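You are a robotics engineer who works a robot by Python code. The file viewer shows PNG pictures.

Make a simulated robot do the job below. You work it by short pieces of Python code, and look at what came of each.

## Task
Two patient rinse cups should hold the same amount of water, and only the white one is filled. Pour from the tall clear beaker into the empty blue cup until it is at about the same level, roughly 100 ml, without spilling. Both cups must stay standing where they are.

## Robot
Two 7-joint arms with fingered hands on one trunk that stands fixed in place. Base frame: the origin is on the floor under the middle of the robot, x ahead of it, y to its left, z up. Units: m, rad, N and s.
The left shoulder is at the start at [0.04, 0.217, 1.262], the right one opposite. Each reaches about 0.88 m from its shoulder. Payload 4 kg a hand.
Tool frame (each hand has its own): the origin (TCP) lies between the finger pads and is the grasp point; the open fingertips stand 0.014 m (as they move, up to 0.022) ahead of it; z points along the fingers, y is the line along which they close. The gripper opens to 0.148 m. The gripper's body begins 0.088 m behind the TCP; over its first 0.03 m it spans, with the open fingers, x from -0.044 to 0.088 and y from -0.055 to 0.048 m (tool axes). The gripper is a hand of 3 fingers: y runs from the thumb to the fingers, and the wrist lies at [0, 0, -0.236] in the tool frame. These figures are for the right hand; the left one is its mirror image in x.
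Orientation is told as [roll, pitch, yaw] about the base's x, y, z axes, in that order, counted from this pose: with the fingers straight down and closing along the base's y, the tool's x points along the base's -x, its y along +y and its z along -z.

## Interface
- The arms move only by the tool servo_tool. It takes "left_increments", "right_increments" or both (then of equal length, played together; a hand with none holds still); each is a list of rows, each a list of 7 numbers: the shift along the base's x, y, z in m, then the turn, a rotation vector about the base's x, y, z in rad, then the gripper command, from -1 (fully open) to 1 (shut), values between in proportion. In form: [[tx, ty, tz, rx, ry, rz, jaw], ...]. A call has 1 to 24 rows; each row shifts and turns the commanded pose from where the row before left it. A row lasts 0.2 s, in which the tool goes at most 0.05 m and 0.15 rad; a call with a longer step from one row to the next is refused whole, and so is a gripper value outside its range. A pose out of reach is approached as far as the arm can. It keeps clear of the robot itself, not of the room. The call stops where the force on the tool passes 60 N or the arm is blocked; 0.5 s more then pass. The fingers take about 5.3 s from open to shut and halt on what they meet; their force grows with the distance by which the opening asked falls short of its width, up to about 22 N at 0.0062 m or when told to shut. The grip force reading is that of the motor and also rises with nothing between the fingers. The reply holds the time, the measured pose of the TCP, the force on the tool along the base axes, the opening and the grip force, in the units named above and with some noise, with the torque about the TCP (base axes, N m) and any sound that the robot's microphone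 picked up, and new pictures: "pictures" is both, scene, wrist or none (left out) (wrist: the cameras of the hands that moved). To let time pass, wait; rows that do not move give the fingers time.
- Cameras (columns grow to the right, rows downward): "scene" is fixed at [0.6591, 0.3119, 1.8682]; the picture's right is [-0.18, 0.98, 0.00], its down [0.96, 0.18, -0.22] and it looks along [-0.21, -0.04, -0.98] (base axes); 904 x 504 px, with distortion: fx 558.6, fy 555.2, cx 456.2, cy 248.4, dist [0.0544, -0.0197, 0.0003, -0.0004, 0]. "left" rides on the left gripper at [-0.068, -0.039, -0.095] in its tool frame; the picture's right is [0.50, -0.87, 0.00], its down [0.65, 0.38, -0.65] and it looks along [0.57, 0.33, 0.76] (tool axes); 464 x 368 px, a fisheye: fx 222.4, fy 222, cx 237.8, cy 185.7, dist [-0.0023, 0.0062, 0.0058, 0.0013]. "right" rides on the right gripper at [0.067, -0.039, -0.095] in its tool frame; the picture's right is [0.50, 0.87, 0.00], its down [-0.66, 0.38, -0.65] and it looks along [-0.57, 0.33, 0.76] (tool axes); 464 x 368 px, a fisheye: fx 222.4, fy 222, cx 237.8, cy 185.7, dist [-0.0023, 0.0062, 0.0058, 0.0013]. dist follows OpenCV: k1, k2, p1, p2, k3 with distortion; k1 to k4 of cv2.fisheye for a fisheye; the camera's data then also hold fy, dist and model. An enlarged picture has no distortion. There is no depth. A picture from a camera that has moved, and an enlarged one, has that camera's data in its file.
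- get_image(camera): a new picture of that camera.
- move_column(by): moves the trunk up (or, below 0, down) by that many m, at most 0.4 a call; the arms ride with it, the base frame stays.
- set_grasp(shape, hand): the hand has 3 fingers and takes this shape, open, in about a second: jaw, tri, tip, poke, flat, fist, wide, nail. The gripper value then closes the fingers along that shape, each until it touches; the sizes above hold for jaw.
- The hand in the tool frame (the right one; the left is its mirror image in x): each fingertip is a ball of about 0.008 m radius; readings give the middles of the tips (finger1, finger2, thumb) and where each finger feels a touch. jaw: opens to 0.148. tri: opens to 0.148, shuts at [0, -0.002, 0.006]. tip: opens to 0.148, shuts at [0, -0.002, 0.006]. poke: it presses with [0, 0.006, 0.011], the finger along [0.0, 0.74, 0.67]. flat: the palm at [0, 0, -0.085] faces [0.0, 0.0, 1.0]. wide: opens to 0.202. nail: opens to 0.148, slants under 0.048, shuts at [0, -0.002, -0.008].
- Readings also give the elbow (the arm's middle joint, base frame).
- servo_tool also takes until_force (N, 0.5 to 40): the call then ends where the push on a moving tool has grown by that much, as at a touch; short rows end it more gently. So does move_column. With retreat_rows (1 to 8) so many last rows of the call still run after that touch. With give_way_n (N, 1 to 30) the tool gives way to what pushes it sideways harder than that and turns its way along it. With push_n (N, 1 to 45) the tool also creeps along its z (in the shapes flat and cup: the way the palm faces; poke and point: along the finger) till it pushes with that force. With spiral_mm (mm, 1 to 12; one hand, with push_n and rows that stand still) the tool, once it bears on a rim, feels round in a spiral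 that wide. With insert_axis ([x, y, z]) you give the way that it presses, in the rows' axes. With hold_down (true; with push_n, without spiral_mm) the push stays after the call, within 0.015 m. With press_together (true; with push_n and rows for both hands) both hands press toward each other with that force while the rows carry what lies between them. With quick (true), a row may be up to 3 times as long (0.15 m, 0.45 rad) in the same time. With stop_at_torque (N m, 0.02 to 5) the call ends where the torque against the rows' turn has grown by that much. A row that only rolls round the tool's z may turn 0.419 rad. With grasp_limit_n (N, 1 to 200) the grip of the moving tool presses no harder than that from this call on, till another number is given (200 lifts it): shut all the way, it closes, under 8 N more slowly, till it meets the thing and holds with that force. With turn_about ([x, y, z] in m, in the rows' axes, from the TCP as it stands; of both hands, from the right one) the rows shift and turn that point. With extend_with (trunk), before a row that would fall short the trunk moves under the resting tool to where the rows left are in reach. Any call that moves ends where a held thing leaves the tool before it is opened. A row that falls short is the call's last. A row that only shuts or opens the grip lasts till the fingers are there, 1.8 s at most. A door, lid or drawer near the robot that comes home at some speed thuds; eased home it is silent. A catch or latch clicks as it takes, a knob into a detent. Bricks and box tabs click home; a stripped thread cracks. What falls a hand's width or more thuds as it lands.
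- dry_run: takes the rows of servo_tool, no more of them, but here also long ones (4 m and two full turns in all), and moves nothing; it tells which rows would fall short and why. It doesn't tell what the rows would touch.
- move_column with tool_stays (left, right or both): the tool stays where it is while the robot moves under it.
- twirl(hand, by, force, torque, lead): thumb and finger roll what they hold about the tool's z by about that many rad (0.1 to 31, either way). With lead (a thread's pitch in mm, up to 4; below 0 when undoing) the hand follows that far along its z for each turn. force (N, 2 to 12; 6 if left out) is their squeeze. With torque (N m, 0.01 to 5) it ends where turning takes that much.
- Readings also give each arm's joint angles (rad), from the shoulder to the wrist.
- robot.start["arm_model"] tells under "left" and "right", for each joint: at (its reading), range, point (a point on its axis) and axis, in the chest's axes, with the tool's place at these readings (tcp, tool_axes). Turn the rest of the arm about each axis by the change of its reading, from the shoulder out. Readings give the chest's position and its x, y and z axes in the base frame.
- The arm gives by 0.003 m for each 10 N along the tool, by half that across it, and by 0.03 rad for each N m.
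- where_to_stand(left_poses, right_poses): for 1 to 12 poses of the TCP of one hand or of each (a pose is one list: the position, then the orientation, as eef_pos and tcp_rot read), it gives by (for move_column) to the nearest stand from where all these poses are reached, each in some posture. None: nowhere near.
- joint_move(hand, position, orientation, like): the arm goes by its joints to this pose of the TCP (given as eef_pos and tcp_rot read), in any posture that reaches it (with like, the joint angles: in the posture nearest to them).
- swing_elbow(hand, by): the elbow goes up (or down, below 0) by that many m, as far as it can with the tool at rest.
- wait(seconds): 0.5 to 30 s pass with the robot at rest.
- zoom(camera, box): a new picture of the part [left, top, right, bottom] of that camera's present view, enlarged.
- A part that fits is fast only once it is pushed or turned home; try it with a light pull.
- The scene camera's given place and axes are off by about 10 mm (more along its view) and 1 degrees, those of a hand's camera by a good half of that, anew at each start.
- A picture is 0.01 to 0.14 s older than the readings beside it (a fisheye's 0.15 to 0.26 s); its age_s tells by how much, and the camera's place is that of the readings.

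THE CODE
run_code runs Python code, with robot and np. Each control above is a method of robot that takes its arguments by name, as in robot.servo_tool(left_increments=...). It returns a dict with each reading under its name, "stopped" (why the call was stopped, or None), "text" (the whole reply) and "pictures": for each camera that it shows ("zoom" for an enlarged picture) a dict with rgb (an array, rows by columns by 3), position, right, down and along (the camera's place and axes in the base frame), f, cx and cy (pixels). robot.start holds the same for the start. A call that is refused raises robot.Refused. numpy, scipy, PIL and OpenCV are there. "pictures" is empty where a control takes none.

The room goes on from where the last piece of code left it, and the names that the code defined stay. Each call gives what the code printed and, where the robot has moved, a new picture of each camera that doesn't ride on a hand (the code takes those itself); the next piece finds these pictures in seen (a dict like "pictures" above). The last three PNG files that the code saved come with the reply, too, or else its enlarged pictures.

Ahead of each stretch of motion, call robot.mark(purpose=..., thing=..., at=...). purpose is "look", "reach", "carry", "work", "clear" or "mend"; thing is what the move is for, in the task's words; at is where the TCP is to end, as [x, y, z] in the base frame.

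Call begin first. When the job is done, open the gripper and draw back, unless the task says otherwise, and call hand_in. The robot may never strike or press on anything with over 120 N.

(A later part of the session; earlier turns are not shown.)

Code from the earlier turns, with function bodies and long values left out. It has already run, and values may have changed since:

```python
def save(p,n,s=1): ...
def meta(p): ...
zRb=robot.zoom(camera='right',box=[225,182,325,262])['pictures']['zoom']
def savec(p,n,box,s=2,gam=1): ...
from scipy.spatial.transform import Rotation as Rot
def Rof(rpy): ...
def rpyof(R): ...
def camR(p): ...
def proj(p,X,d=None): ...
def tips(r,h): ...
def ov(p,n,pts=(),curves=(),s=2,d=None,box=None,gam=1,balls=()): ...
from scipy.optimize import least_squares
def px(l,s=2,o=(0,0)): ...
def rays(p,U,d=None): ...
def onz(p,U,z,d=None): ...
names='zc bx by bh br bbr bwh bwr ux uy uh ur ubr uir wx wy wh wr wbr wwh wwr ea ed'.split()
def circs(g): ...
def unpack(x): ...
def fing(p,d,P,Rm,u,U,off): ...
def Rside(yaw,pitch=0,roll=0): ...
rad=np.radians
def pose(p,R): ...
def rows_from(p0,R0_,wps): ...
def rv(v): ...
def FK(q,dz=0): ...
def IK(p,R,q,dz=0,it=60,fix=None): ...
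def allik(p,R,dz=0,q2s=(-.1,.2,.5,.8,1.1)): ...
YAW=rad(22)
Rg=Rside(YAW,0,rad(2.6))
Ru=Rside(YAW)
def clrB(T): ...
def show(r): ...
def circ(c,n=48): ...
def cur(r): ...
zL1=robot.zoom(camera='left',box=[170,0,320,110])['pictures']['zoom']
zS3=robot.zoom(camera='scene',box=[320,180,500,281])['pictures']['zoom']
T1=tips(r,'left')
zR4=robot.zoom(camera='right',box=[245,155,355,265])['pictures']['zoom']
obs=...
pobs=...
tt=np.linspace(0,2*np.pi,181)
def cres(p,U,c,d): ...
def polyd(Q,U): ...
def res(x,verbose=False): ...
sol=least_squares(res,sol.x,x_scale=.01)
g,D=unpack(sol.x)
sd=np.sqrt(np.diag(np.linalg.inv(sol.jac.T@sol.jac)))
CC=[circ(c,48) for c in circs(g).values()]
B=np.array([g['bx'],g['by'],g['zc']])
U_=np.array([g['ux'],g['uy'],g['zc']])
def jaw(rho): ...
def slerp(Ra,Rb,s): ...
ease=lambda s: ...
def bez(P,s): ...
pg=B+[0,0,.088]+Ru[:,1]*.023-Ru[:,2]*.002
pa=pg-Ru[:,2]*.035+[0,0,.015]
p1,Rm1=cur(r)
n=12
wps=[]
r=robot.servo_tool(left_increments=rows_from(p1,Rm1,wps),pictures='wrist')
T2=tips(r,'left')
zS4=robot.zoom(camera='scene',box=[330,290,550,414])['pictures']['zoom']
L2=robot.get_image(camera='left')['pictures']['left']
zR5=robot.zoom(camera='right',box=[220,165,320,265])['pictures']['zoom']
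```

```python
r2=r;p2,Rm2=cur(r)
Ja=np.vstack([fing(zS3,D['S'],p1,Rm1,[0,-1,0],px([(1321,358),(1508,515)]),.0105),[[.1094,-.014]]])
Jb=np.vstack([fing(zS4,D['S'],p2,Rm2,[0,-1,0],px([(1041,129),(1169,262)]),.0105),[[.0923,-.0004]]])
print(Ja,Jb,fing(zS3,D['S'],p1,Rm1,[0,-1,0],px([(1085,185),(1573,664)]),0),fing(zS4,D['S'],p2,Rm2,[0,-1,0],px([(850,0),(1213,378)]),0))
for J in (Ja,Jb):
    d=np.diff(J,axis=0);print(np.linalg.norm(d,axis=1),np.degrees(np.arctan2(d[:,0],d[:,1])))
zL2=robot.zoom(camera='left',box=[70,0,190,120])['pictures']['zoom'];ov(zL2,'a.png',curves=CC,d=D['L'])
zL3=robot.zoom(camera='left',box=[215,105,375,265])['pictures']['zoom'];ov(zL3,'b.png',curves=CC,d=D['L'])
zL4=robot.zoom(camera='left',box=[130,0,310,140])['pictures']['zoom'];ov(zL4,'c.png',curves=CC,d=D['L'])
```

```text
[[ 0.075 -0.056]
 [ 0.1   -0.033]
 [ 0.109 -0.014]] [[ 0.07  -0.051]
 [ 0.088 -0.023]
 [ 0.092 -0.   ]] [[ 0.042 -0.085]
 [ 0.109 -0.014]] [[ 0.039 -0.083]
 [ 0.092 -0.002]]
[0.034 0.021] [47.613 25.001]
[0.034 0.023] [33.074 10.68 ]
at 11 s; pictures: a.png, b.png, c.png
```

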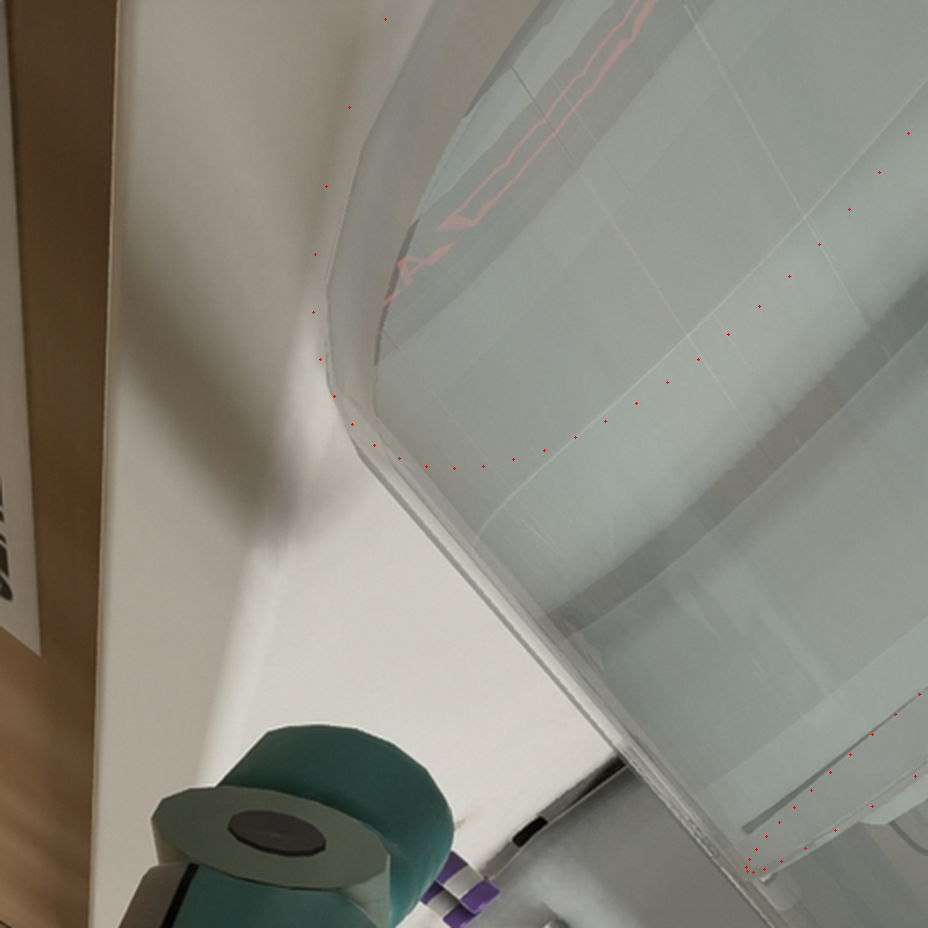

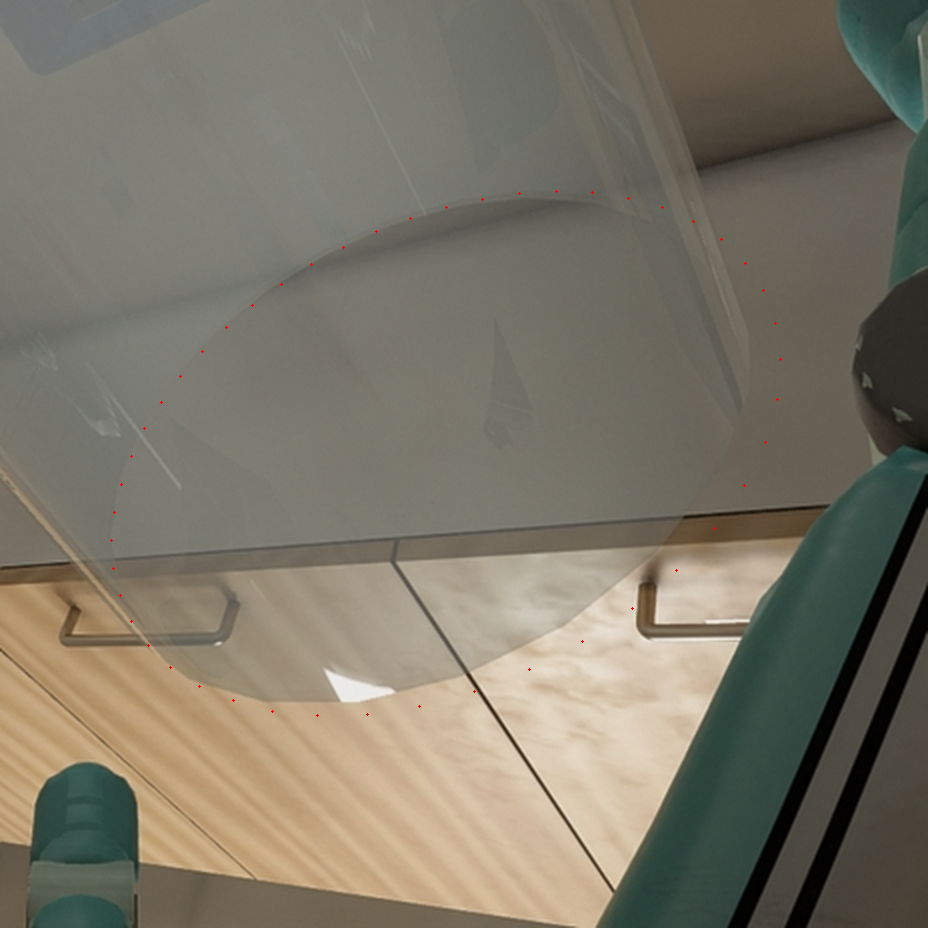

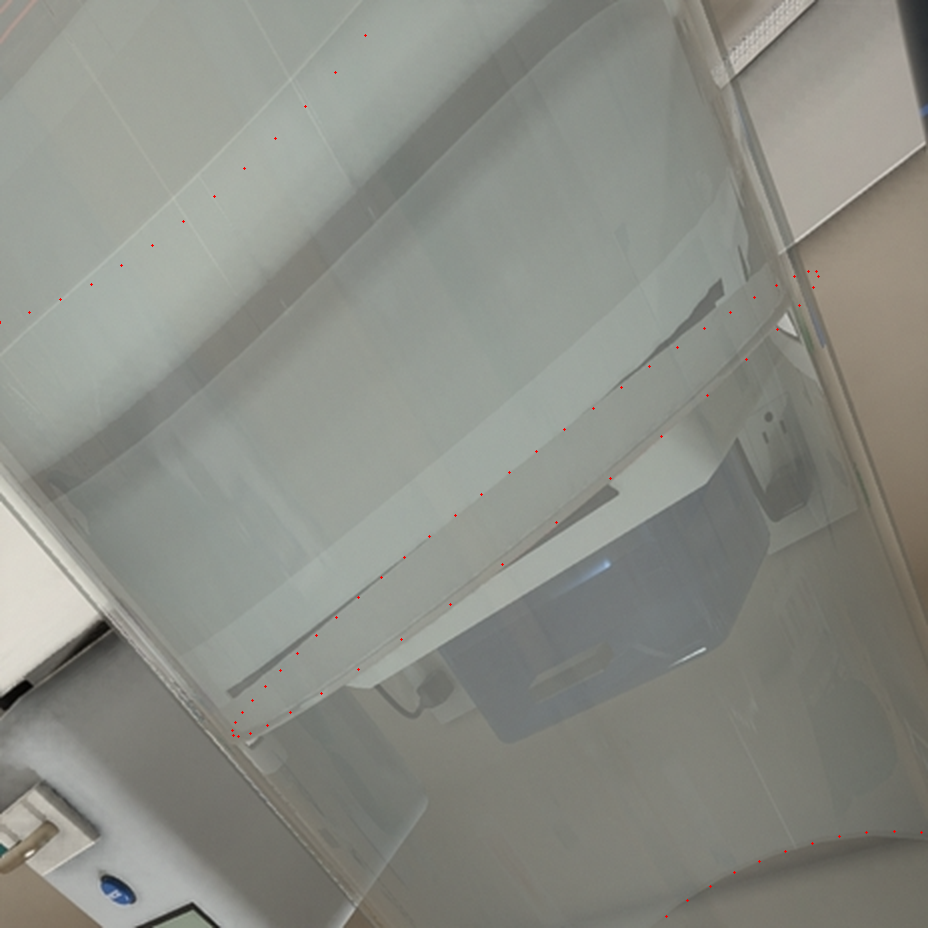

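```python
obs+=[('L',zL3,'brim',px([(190,678),(265,700),(360,702),(462,677),(565,627),(660,551),(725,455),(748,360),(640,217),(560,199),(480,203),(400,223),(311,264),(226,327)])),
('L',zL2,'bbase',px([(432,2),(361,152),(326,288),(326,390),(356,452)])),
('L',zL4,'bwat',px([(250,742),(400,637),(550,520),(690,400),(785,305)]))]
pobs+=[('S',zS4,T2[1],px((391,521))),('S',zS4,T2[0],px((531,530))),('S',zS4,T2[2],px((1214,379))),
 ('R',zR5,T2[1],px((271,692))),('R',zR5,T2[0],px((264,284))),('R',zR5,T2[2],px((716,522)))]
sol=least_squares(res,sol.x,x_scale=.01)
g,D=unpack(sol.x);sd=np.sqrt(np.diag(np.linalg.inv(sol.jac.T@sol.jac)))
res(sol.x,True);print()
for n,s_ in zip(names,sd[18:]): print(n,round(g[n],4),round(s_,4),end=' | ')
print({k:np.round(v*1000,1) for k,v in D.items()})
CC=[circ(c,48) for c in circs(g).values()]
B=np.array([g['bx'],g['by'],g['zc']]);U_=np.array([g['ux'],g['uy'],g['zc']])
def finger(s):
    a=np.radians([48-8.3*s,47.6-14.5*s,25-16*s]);Ls=[.051,.034,.0225]
    P=[np.array([.037,-.0895])]
    for ai,l in zip(a,Ls): P.append(P[-1]+l*np.array([np.sin(ai),np.cos(ai)]))
    return np.array(P)
print(finger(0),finger(1),finger(5)[-1])
def close(p,R):
    for nm,u in (('low',[-.866,.5,0]),('up',[.866,.5,0]),('thumb',[0,-1,0])):
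        for s in np.arange(0,5,.01):
            F=finger(s);Q=np.vstack([np.linspace(a,b,11) for a,b in zip(F[:-1],F[1:])])
            X=p+(Q[:,:1]*u+Q[:,1:]*[0,0,1])@R.T-B
            h=np.minimum(X[:,2],g['bh']);d=np.hypot(np.hypot(X[:,0],X[:,1])-(g['bbr']+(g['br']-g['bbr'])*h/g['bh']),X[:,2]-h)-.0083
            if d.min()<0:
                i=d.argmin();Y=X[i]@Ru;print('  ',nm,'rho %.4f'%F[-1,0],'idx',i,'h %.3f'%Y[0],'angle %.0f'%np.degrees(np.arctan2(Y[2],abs(Y[1]))),'gaps',np.round(d.reshape(3,11).min(1)*1000,1));break
for y0 in (.021,.026):
  for z0 in (.004,0,-.004,-.01):
    print(y0,z0);close(B+[0,0,.088]+Ru[:,1]*y0-Ru[:,2]*z0,Rg)
```

```text
R brim 0.24 0.99; R bwat -0.28 0.98; R bbase -0.18 0.89; S brim 0.35 0.36; S bwat 0.22 0.77; S urim -0.15 0.32; S ubase -0.21 0.31; S ubot -0.0 0.25; S wrim -0.05 0.26; S wbase 0.25 0.19; S wwat 0.35 0.39; L urim 0.15 0.41; L ubase 0.32 0.65; L wrim -0.08 0.71; L wwat -0.35 0.87; L wbase -0.27 0.68; R ubase -0.27 0.52; R urim -0.23 0.34; R wbase -0.35 0.31; R edge -1.2 0.16; R edge -0.57 0.09; L edge -0.32 0.74; S edge 1.07 0.28; S edge 1.03 0.14; L brim -0.85 0.95; L brim 0.97 0.37; L bbase 0.2 0.24; L bwat 0.06 1.09; S [ 1.   1.1 -0.2]; S [ 1.6  1.6 -0.8]; S [-0.4 -0.4  0.4]; S [ 0.7 -0.2 -0.2]; S [ 0.4 -0.3 -0. ]; R [1.1 0.2 0.7]; R [0.3 0.3 1.1]; R [-1.  -1.4 -1.1]; R [-0.5  0.3 -0.5]; R [1.1 0.3 0.6]; L [0.8 1.4 1.2]; L [ 0.  -1.7 -1.4]; L [ 2.4  1.2 -1.9]; S [ 0.5  0.4 -0.2]; S [ 1.   0.  -0.2]; S [ 0.8  0.1 -0.2]; R [-0.6  0.6 -0.1]; R [-1.8  2.4  0.1]; R [0.4 0.6 1.1]; S [ 1.6 -0.   0. ]; S [ 1.3  0.2 -0. ]; S [ 0.6 -0.2 -0. ]; R [-0.3  0.4  0. ]; R [0.8 0.2 0.7]; R [ 0.4 -0.1  0.2]; 
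zc 0.9152 0.0005 | bx 0.6791 0.0004 | by 0.2865 0.0003 | bh 0.1587 0.0004 | br 0.0545 0.0001 | bbr 0.0481 0.0004 | bwh 0.0529 0.0003 | bwr 0.0484 0.0001 | ux 0.4926 0.0004 | uy 0.477 0.0004 | uh 0.0785 0.0005 | ur 0.033 0.0001 | ubr 0.024 0.0002 | uir 0.0218 0.0003 | wx 0.6147 0.0006 | wy 0.6278 0.0006 | wh 0.0781 0.0006 | wr 0.0329 0.0001 | wbr 0.024 0.0003 | wwh 0.0542 0.0007 | wwr 0.0275 0.0002 | ea 0.7903 0.0034 | ed 0.6384 0.0008 | {'S': array([ -2.3,   1.3,   1.1, -18.7,  -0.1, -10.8]), 'L': array([  6.2,   3.8,  -4.1, -11.1,   5.3,  -3.3]), 'R': array([-2.1, -0.2, -9.2, -0.6,  0. , -1.7])}
[[ 0.037 -0.089]
 [ 0.075 -0.055]
 [ 0.1   -0.032]
 [ 0.11  -0.012]] [[ 0.037 -0.089]
 [ 0.07  -0.05 ]
 [ 0.088 -0.022]
 [ 0.092  0.   ]] [0.01  0.005]
0.021 0.004
   low rho 0.0784 idx 31 h 0.018 angle 0 gaps [14.8  3.7 -0. ]
   up rho 0.0770 idx 31 h 0.153 angle 1 gaps [13.6  3.4 -0.1]
   thumb rho 0.0811 idx 31 h 0.092 angle -1 gaps [ 8.8  3.  -0.2]
0.021 0
   low rho 0.0782 idx 30 h 0.018 angle 2 gaps [12.   2.4 -0.1]
   up rho 0.0768 idx 30 h 0.153 angle 2 gaps [11.   2.3 -0. ]
   thumb rho 0.0811 idx 29 h 0.092 angle -1 gaps [ 5.8  1.3 -0.2]
0.021 -0.004
   low rho 0.0780 idx 28 h 0.018 angle 2 gaps [ 9.3  1.4 -0.1]
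   up rho 0.0766 idx 28 h 0.153 angle 2 gaps [ 8.4  1.3 -0. ]
   thumb rho 0.0817 idx 17 h 0.091 angle -25 gaps [ 3.2 -0.   0.3]
0.021 -0.01
   low rho 0.0778 idx 25 h 0.018 angle 1 gaps [ 5.6  0.  -0.1]
   up rho 0.0762 idx 19 h 0.151 angle -11 gaps [ 4.8 -0.  -0. ]
   thumb rho 0.0864 idx 14 h 0.091 angle -30 gaps [ 0.9 -0.1  3.9]
0.026 0.004
   low rho 0.0679 idx 32 h 0.028 angle 6 gaps [15.9  3.9 -0. ]
   up rho 0.0667 idx 32 h 0.144 angle 5 gaps [15.   3.8 -0.1]
   thumb rho 0.0862 idx 30 h 0.092 angle -5 gaps [ 7.4  2.2 -0.1]
0.026 0
   low rho 0.0671 idx 30 h 0.028 angle 5 gaps [13.1  2.6 -0. ]
   up rho 0.0658 idx 30 h 0.144 angle 5 gaps [12.3  2.6 -0. ]
   thumb rho 0.0866 idx 28 h 0.092 angle -6 gaps [ 4.5  0.5 -0.1]
0.026 -0.004
   low rho 0.0663 idx 28 h 0.028 angle 5 gaps [10.4  1.6 -0. ]
   up rho 0.0648 idx 29 h 0.144 angle 7 gaps [ 9.7  1.6 -0.1]
   thumb rho 0.0890 idx 16 h 0.092 angle -31 gaps [ 2.4 -0.   1.6]
0.026 -0.01
   low rho 0.0646 idx 26 h 0.028 angle 7 gaps [ 6.6  0.3 -0.1]
   up rho 0.0631 idx 26 h 0.144 angle 7 gaps [ 6.1  0.3 -0.1]
   thumb rho 0.0949 idx 13 h 0.091 angle -36 gaps [ 0.4 -0.1  5.5]
at 11 s; pictures: none, as the robot has not moved
```

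```python
pg=B+[0,0,.086]+Ru[:,1]*.0228
robot.mark(purpose='reach',thing='tall clear beaker',at=[float(v) for v in pg])
p,Rm=cur(r)
wps=[];n=8
hs=[.102,.099,.096,.0935,.0915,.0895,.0875,.086];rh=[.092,.0905,.089,.0875,.086,.0845,.083,.081]
for i in range(n):
    s=ease(min(1,(i+1)/6));q=p+(pg-p)*s;q[2]=B[2]+hs[i];wps.append((q,slerp(Rm,Rg,s),float(jaw(rh[i]))))
wps.append((pg,Rg,float(jaw(.077))))
r=robot.servo_tool(left_increments=rows_from(p,Rm,wps));show(r)
def look(r):
    global zS4,L2,zR5
    T=tips(r,'left');print((T-B)@Ru)
    zS4=robot.zoom(camera='scene',box=[330,295,550,419])['pictures']['zoom'];ov(zS4,'a.png',T,curves=CC,d=D['S'])
    L2=robot.get_image(camera='left')['pictures']['left'];ov(L2,'b.png',T,curves=CC,d=D['L'])
    zR5=robot.zoom(camera='right',box=[220,165,320,265])['pictures']['zoom'];ov(zR5,'c.png',T,curves=CC,d=D['R'])
look(r)
```

```text
t: 13.6
left_eef_pos: [0.689, 0.2645, 1.0005]
left_tcp_rot: [-1.456, 1.519, 2.067]
left_contact_force: [1.3, -1.2, 1.5]
left_torque: [0.05, 0.04, -0.04]
left_grip_width: 0.1324
left_grip_force: 6.9
left_shape: wide
left_fingertips: [[-0.0513, 0.0376, 0.011], [0.05, 0.0365, 0.0113], [0.0, -0.0765, 0.0054]]
left_touch: [[-0.0544, 0.0308, -0.0117], [0.0538, 0.0298, -0.0127], [-0.0001, -0.069, -0.0108]]
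left_joint angles: [1.389, 0.482, -2.183, 1.578, 0.443, -1.948, 1.272]
left_elbow: [0.371, 0.3628, 1.1852]
left joints allow a turn about the tool's z of: [4.538, -3.84]
trunk travel left (down, up): [-0.432, 0.074]
chest position: [0.006, 0.0013, 1.2634]
chest axes: [[1.0, -0.0003, -0.0044], [0.0003, 1.0, -0.0005], [0.0044, 0.0005, 1.0]] | stopped: None
[[ 0.032  0.059  0.011]
 [ 0.133  0.063  0.012]
 [ 0.089 -0.052  0.006]]
at 14 s; pictures: scene, a.png, b.png, c.png
```

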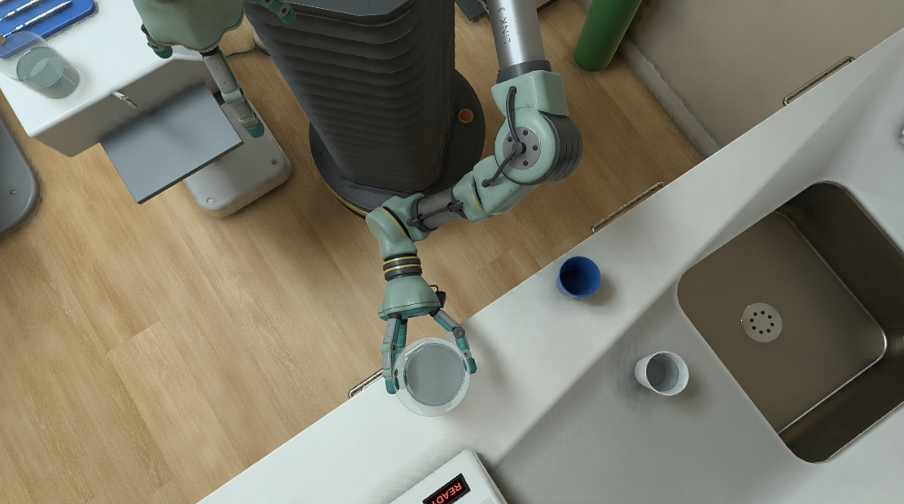

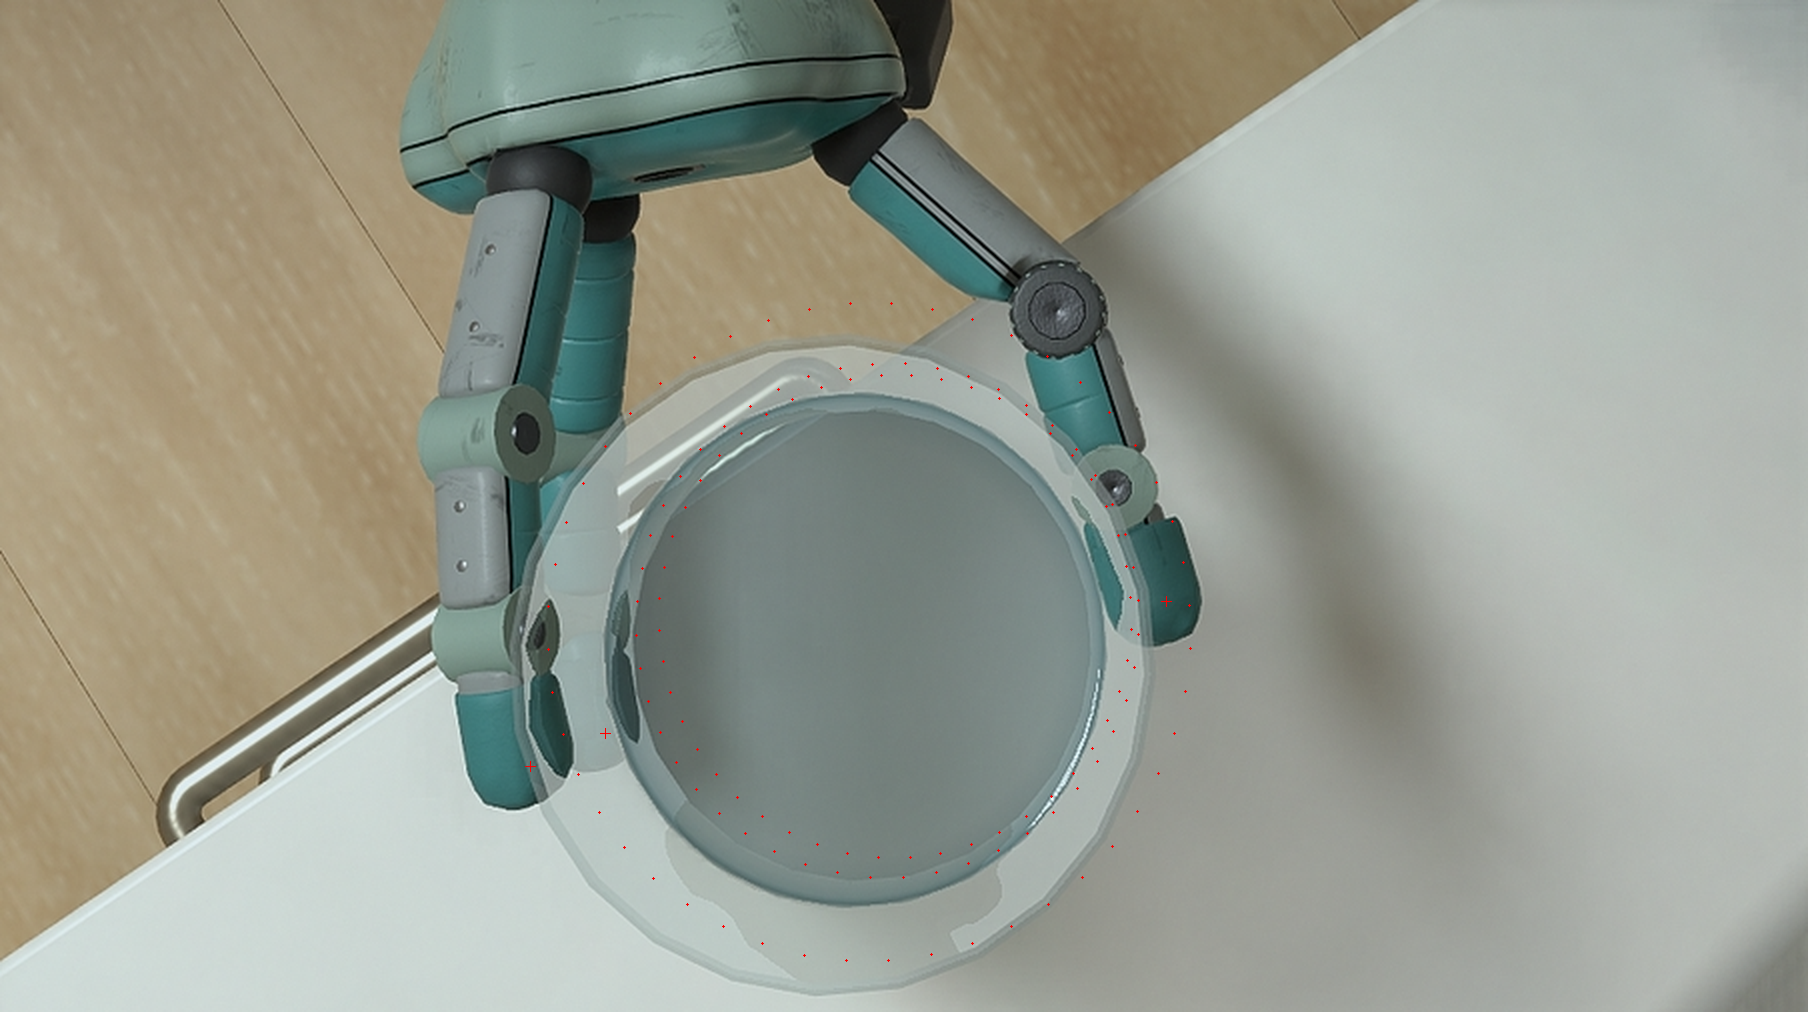

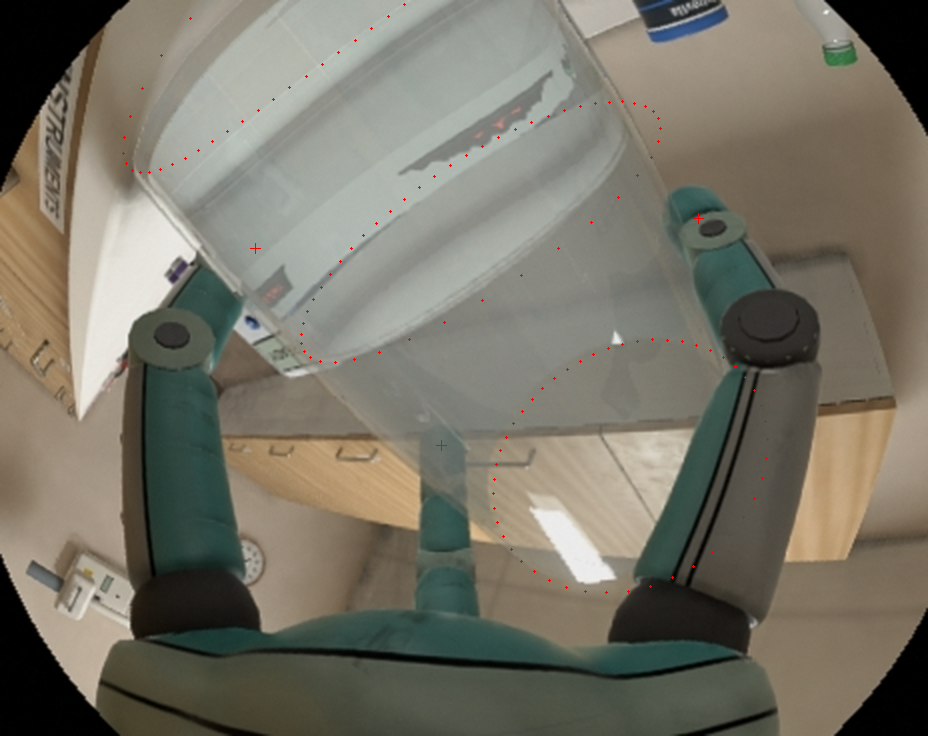

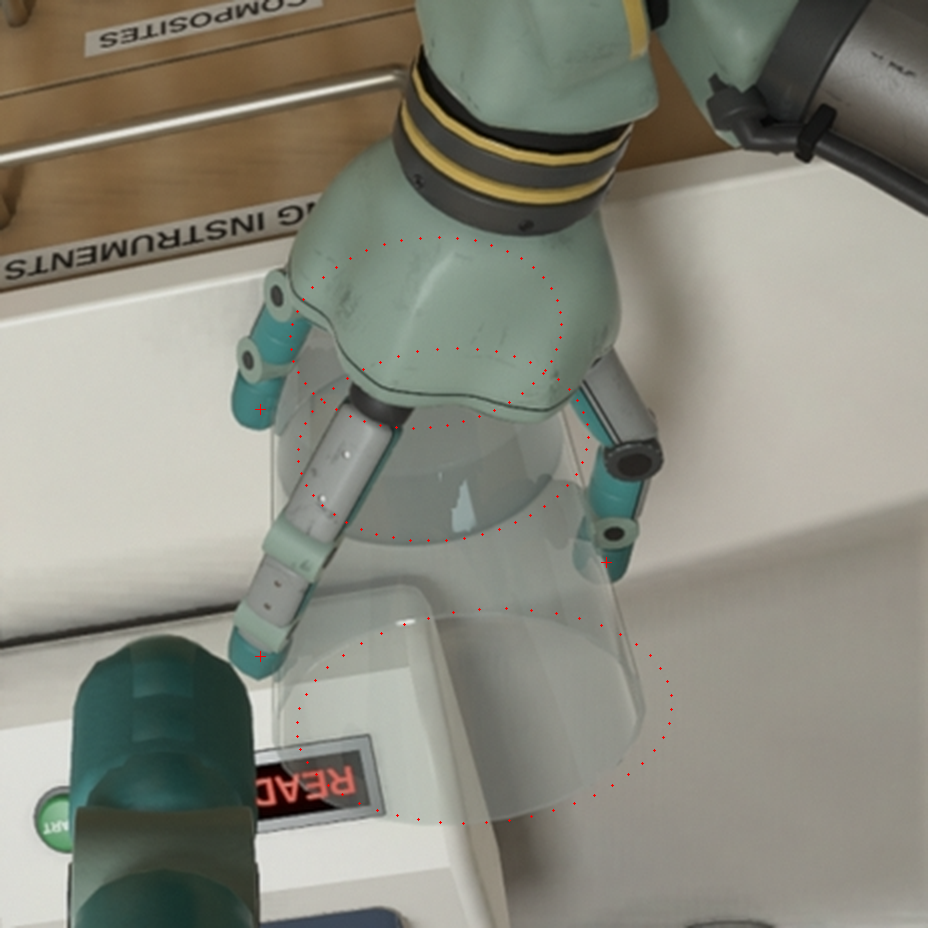

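```python
r=robot.servo_tool(left_increments=[[0,0,0,0,0,0,1]]*3,grasp_limit_n=16);show(r);look(r)
```

```text
t: 14.6
left_eef_pos: [0.6888, 0.2647, 1.0004]
left_tcp_rot: [-1.45, 1.521, 2.074]
left_contact_force: [-0.6, -1.6, 1.6]
left_mean force: [0.39, -1.21, 1.41]
left_torque: [-0.01, 0.0, 0.0]
left_grip_width: 0.1366
left_grip_force: 16.3
left_shape: wide
left_fingertips: [[-0.0584, 0.0366, 0.0087], [0.0585, 0.0354, 0.0106], [-0.0001, -0.075, 0.0061]]
left_touch: [[-0.0608, 0.0303, -0.011], [0.0601, 0.029, -0.0122], [0.0004, -0.0687, -0.0081]]
left_joint angles: [1.389, 0.482, -2.183, 1.578, 0.445, -1.95, 1.272]
left_elbow: [0.3688, 0.3637, 1.1842]
left joints allow a turn about the tool's z of: [4.538, -3.84]
trunk travel left (down, up): [-0.432, 0.074]
chest position: [0.0051, 0.0005, 1.2613]
chest axes: [[1.0, -0.0001, -0.0044], [0.0001, 1.0, -0.0004], [0.0044, 0.0003, 1.0]] | stopped: None
[[ 0.025  0.058  0.009]
 [ 0.142  0.062  0.012]
 [ 0.089 -0.051  0.007]]
at 15 s; pictures: scene, a.png, b.png, c.png
```

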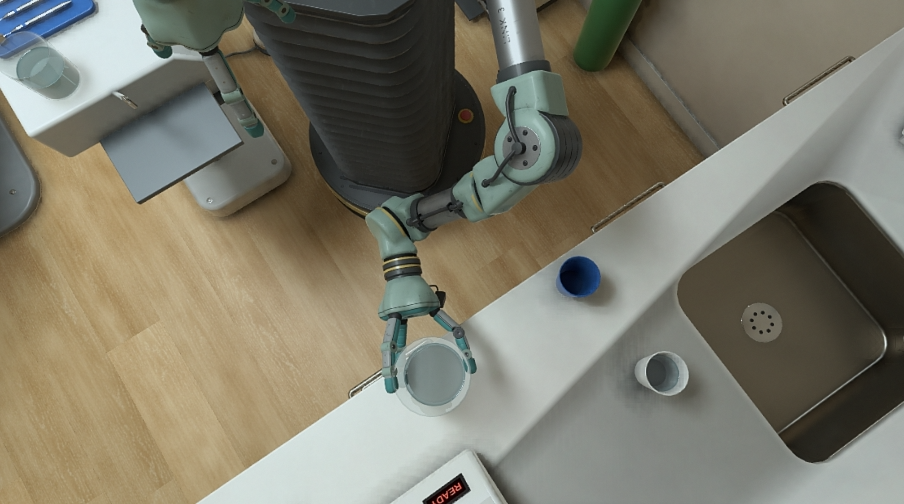

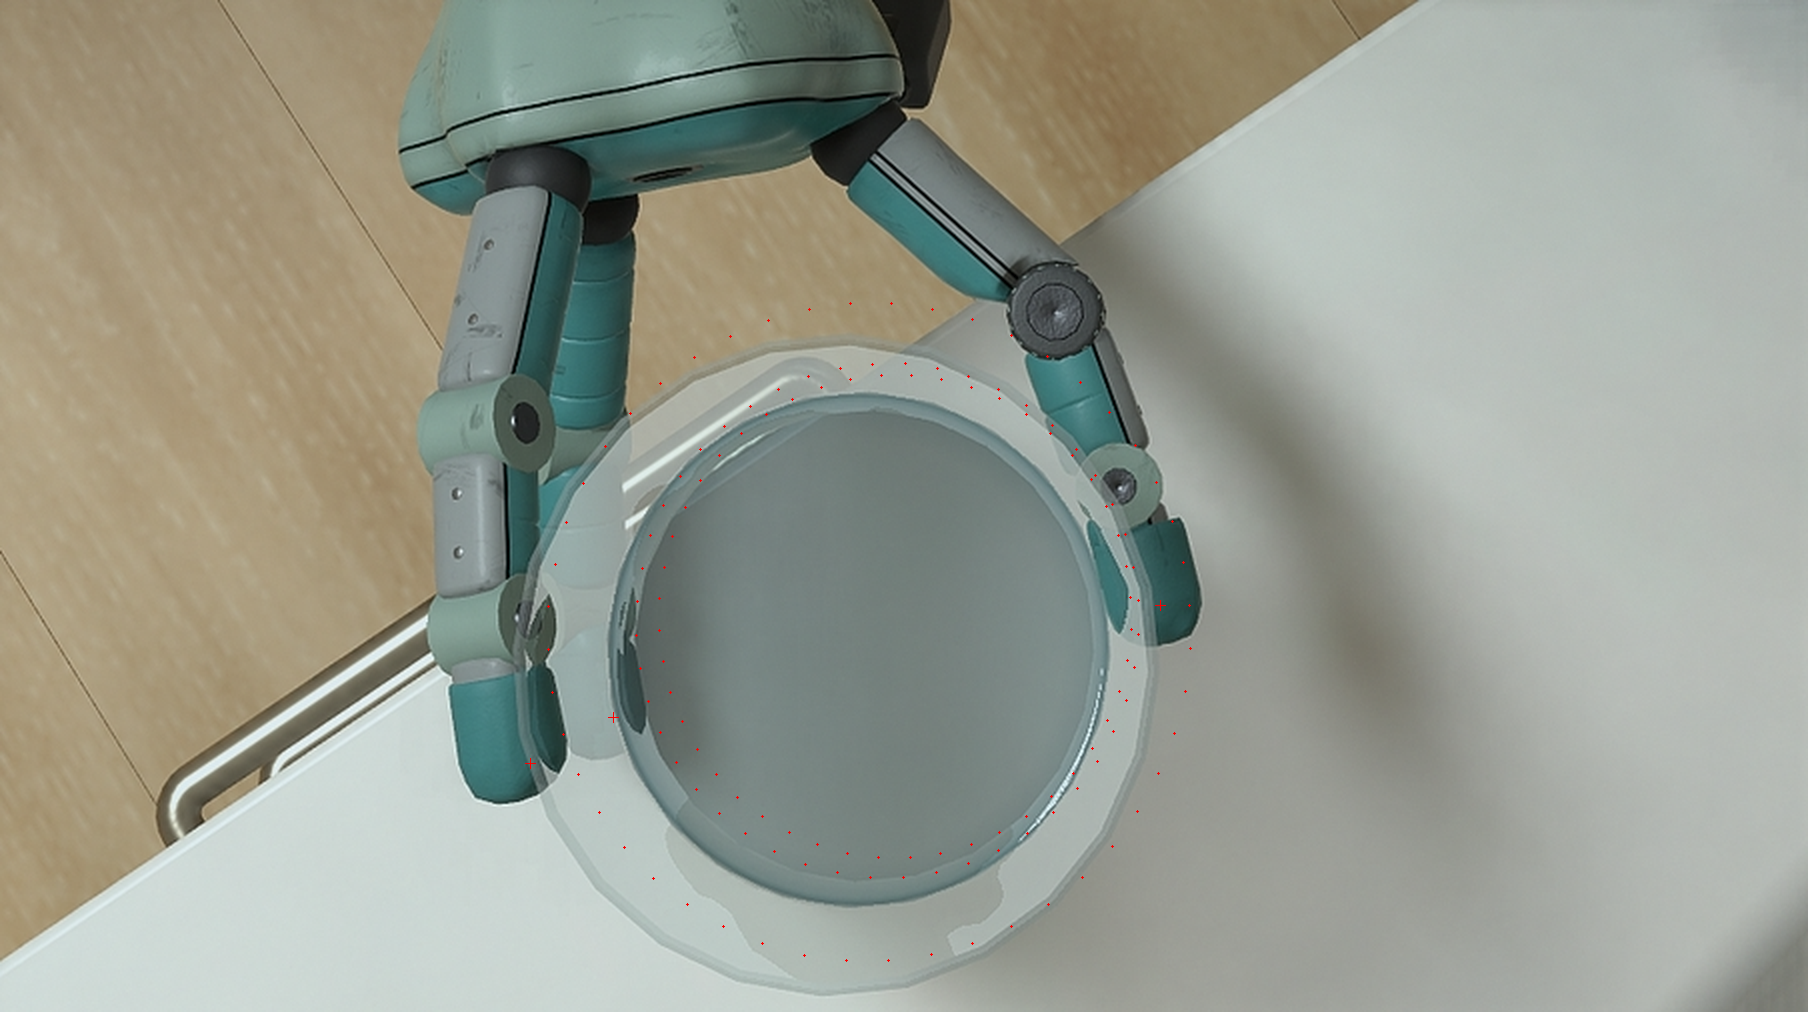

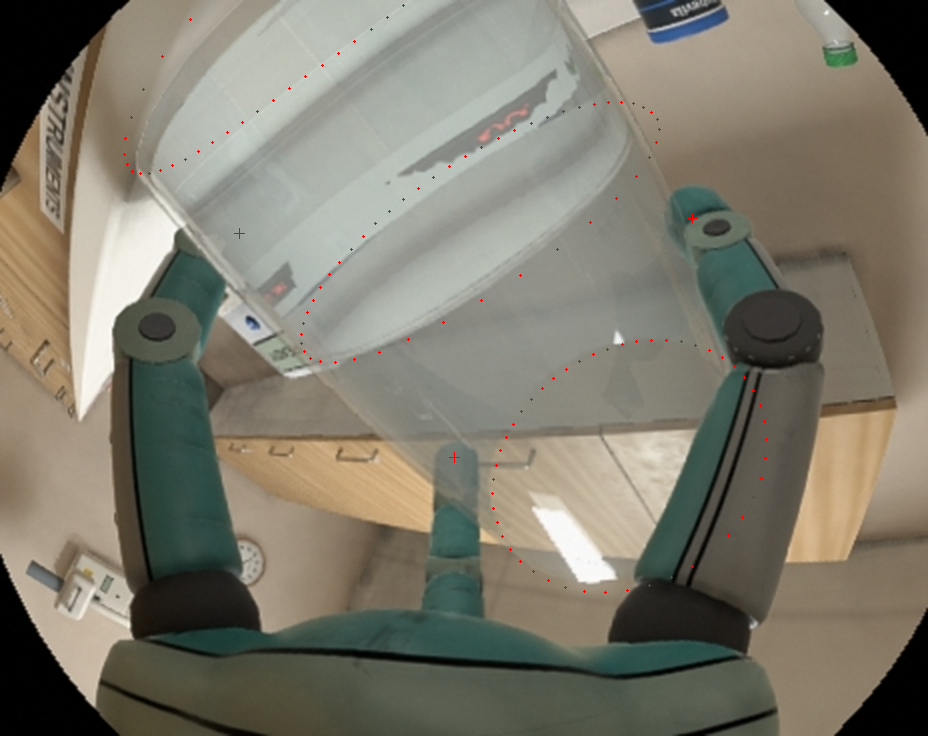

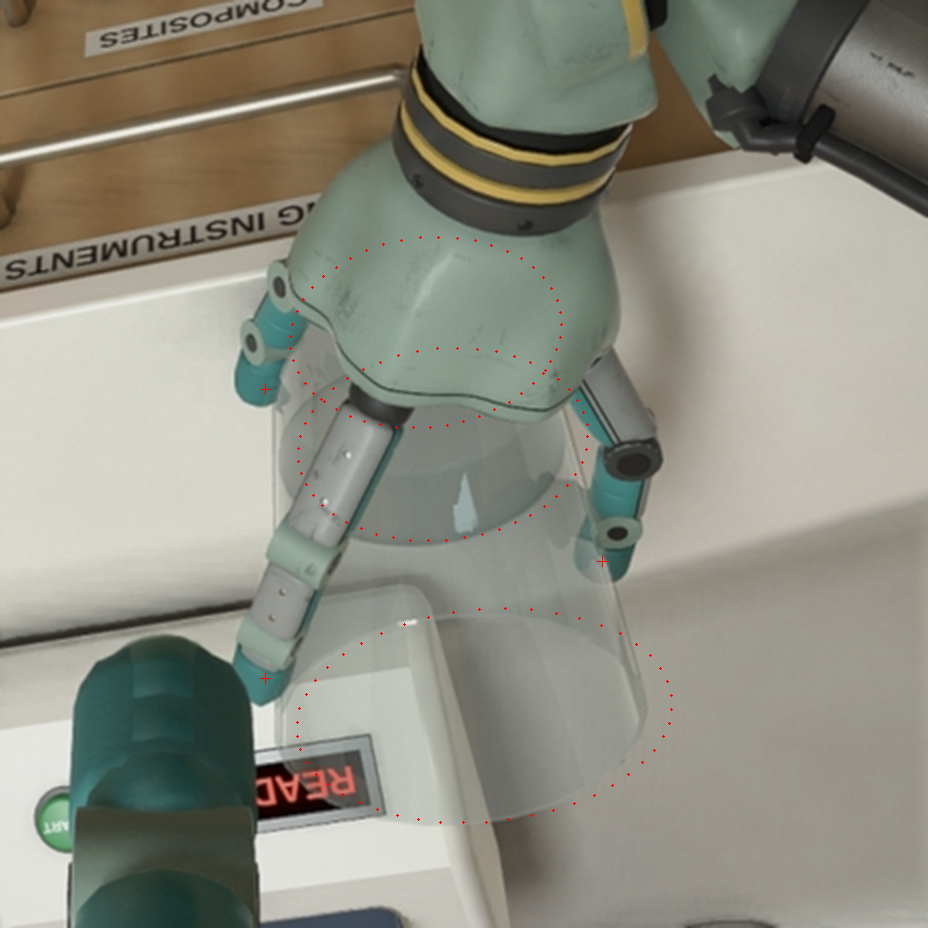

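```python
r3=r;p3,Rm3=cur(r)
Urim=px([(865,340),(1040,398),(1100,455),(1140,530),(1158,610),(1158,695),(1140,778),(1103,852),(1045,917),(973,965),(892,990),(808,994),(725,977),(648,935),(585,878),(540,803),(515,720),(512,635),(532,548),(575,473),(630,412),(705,368)])
f_=least_squares(lambda x:cres(zS4,Urim,(x[0],x[1],g['zc']+g['bh'],x[2]),D['S']),[B[0],B[1],.054],x_scale=.01)
B1=np.array([f_.x[0],f_.x[1],g['zc']]);print(f_.x*1000,(B1-B)@Ru*1000)
bt=Rm3.T@(B1-p3);Rb=Rm3.T@Ru   # beaker base centre and axes (axis, away from lip, forward) in the tool frame
print(bt,Rb)
Ub=px([(553,0),(513,65),(465,117),(415,222),(385,300),(375,365),(376,410)])
f2=least_squares(lambda x:cres(zL2,Ub,(B[0],B[1],g['zc']+x[0],x[1]),D['L']),[.004,.046],x_scale=.01);print('bottom',f2.x*1000,f2.fun*1000)
H=g['bh'];hb=.004
ri=lambda h:.0484+(h-.053)*(.0527-.0484)/(H-.053)
hh=np.linspace(hb,H,2000)
V0=np.trapz(np.pi*ri(hh)**2*(hh<g['bwh']),hh)*1e6 if hasattr(np,'trapz') else np.trapezoid(np.pi*ri(hh)**2*(hh<g['bwh']),hh)*1e6
def Vhold(th,head=0):
    rr=ri(hh);u=ri(H)-((H-hh)*np.cos(th)+head)/np.sin(th);c=np.clip(u/rr,-1,1)
    return (rr**2*(np.arccos(c)-c*np.sqrt(1-c*c))).mean()*(H-hb)*1e6
print(V0,[(t,round(Vhold(rad(t))),round(Vhold(rad(t),.002))) for t in range(60,77)])
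robot.mark(purpose='carry',thing='tall clear beaker',at=[float(v) for v in U_+[0,0,.14]+Ru[:,1]*.11])
n=5;wps=[(p3+(np.array([0,0,.03])-Ru[:,1]*.006)*ease((i+1)/n),Rm3,1) for i in range(n)]
r=robot.servo_tool(left_increments=rows_from(p3,Rm3,wps));show(r)
def beakerpose(r):
    p,R=cur(r);return p+R@bt,R@Rb
def bcurves(o,A):
    t=np.linspace(0,2*np.pi,48,endpoint=False)[:,None]
    return [o+A[:,0]*h+rr*(np.cos(t)*A[:,1]+np.sin(t)*A[:,2]) for h,rr in ((0,g['bbr']),(H,g['br']))]
CC=bcurves(*beakerpose(r));look(r)
```

```text
[685.356 282.311  54.973] [0.    6.223 4.184]
[-0.086 -0.013  0.004] [[ 0.999  0.049  0.006]
 [-0.049  0.999 -0.002]
 [-0.006  0.001  1.   ]]
bottom [ 3.52  47.177] [-0.141 -0.77   0.612  0.214  0.388  0.013 -0.264]
345.04639340671537 [(60, 479, 508), (61, 455, 484), (62, 431, 460), (63, 407, 436), (64, 384, 413), (65, 361, 389), (66, 338, 366), (67, 316, 343), (68, 294, 321), (69, 273, 299), (70, 252, 278), (71, 231, 257), (72, 211, 236), (73, 192, 216), (74, 173, 197), (75, 155, 178), (76, 137, 159)]
t: 16.0
left_eef_pos: [0.6861, 0.2708, 1.029]
left_tcp_rot: [-1.447, 1.522, 2.081]
left_contact_force: [-0.6, -0.4, -4.7]
left_torque: [-0.09, -0.07, 0.03]
left_grip_width: 0.1362
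left_grip_force: 16.0
left_shape: wide
left_fingertips: [[-0.0611, 0.035, 0.0094], [0.0584, 0.0353, 0.0099], [0.0, -0.075, 0.0061]]
left_touch: [[-0.0605, 0.0292, 0.0078], [0.0601, 0.0283, -0.0127], [-0.0001, -0.0702, -0.0086]]
left_joint angles: [1.456, 0.525, -2.18, 1.667, 0.48, -1.972, 1.25]
left_elbow: [0.3661, 0.3772, 1.207]
left joints allow a turn about the tool's z of: [4.538, -3.84]
trunk travel left (down, up): [-0.432, 0.074]
chest position: [0.0061, 0.0006, 1.2614]
chest axes: [[1.0, 0.0, -0.0052], [0.0, 1.0, -0.0011], [0.0052, 0.0011, 1.0]] | stopped: None
[[ 0.051  0.049  0.01 ]
 [ 0.17   0.055  0.011]
 [ 0.117 -0.058  0.006]]
at 16 s; pictures: scene, a.png, b.png, c.png
```

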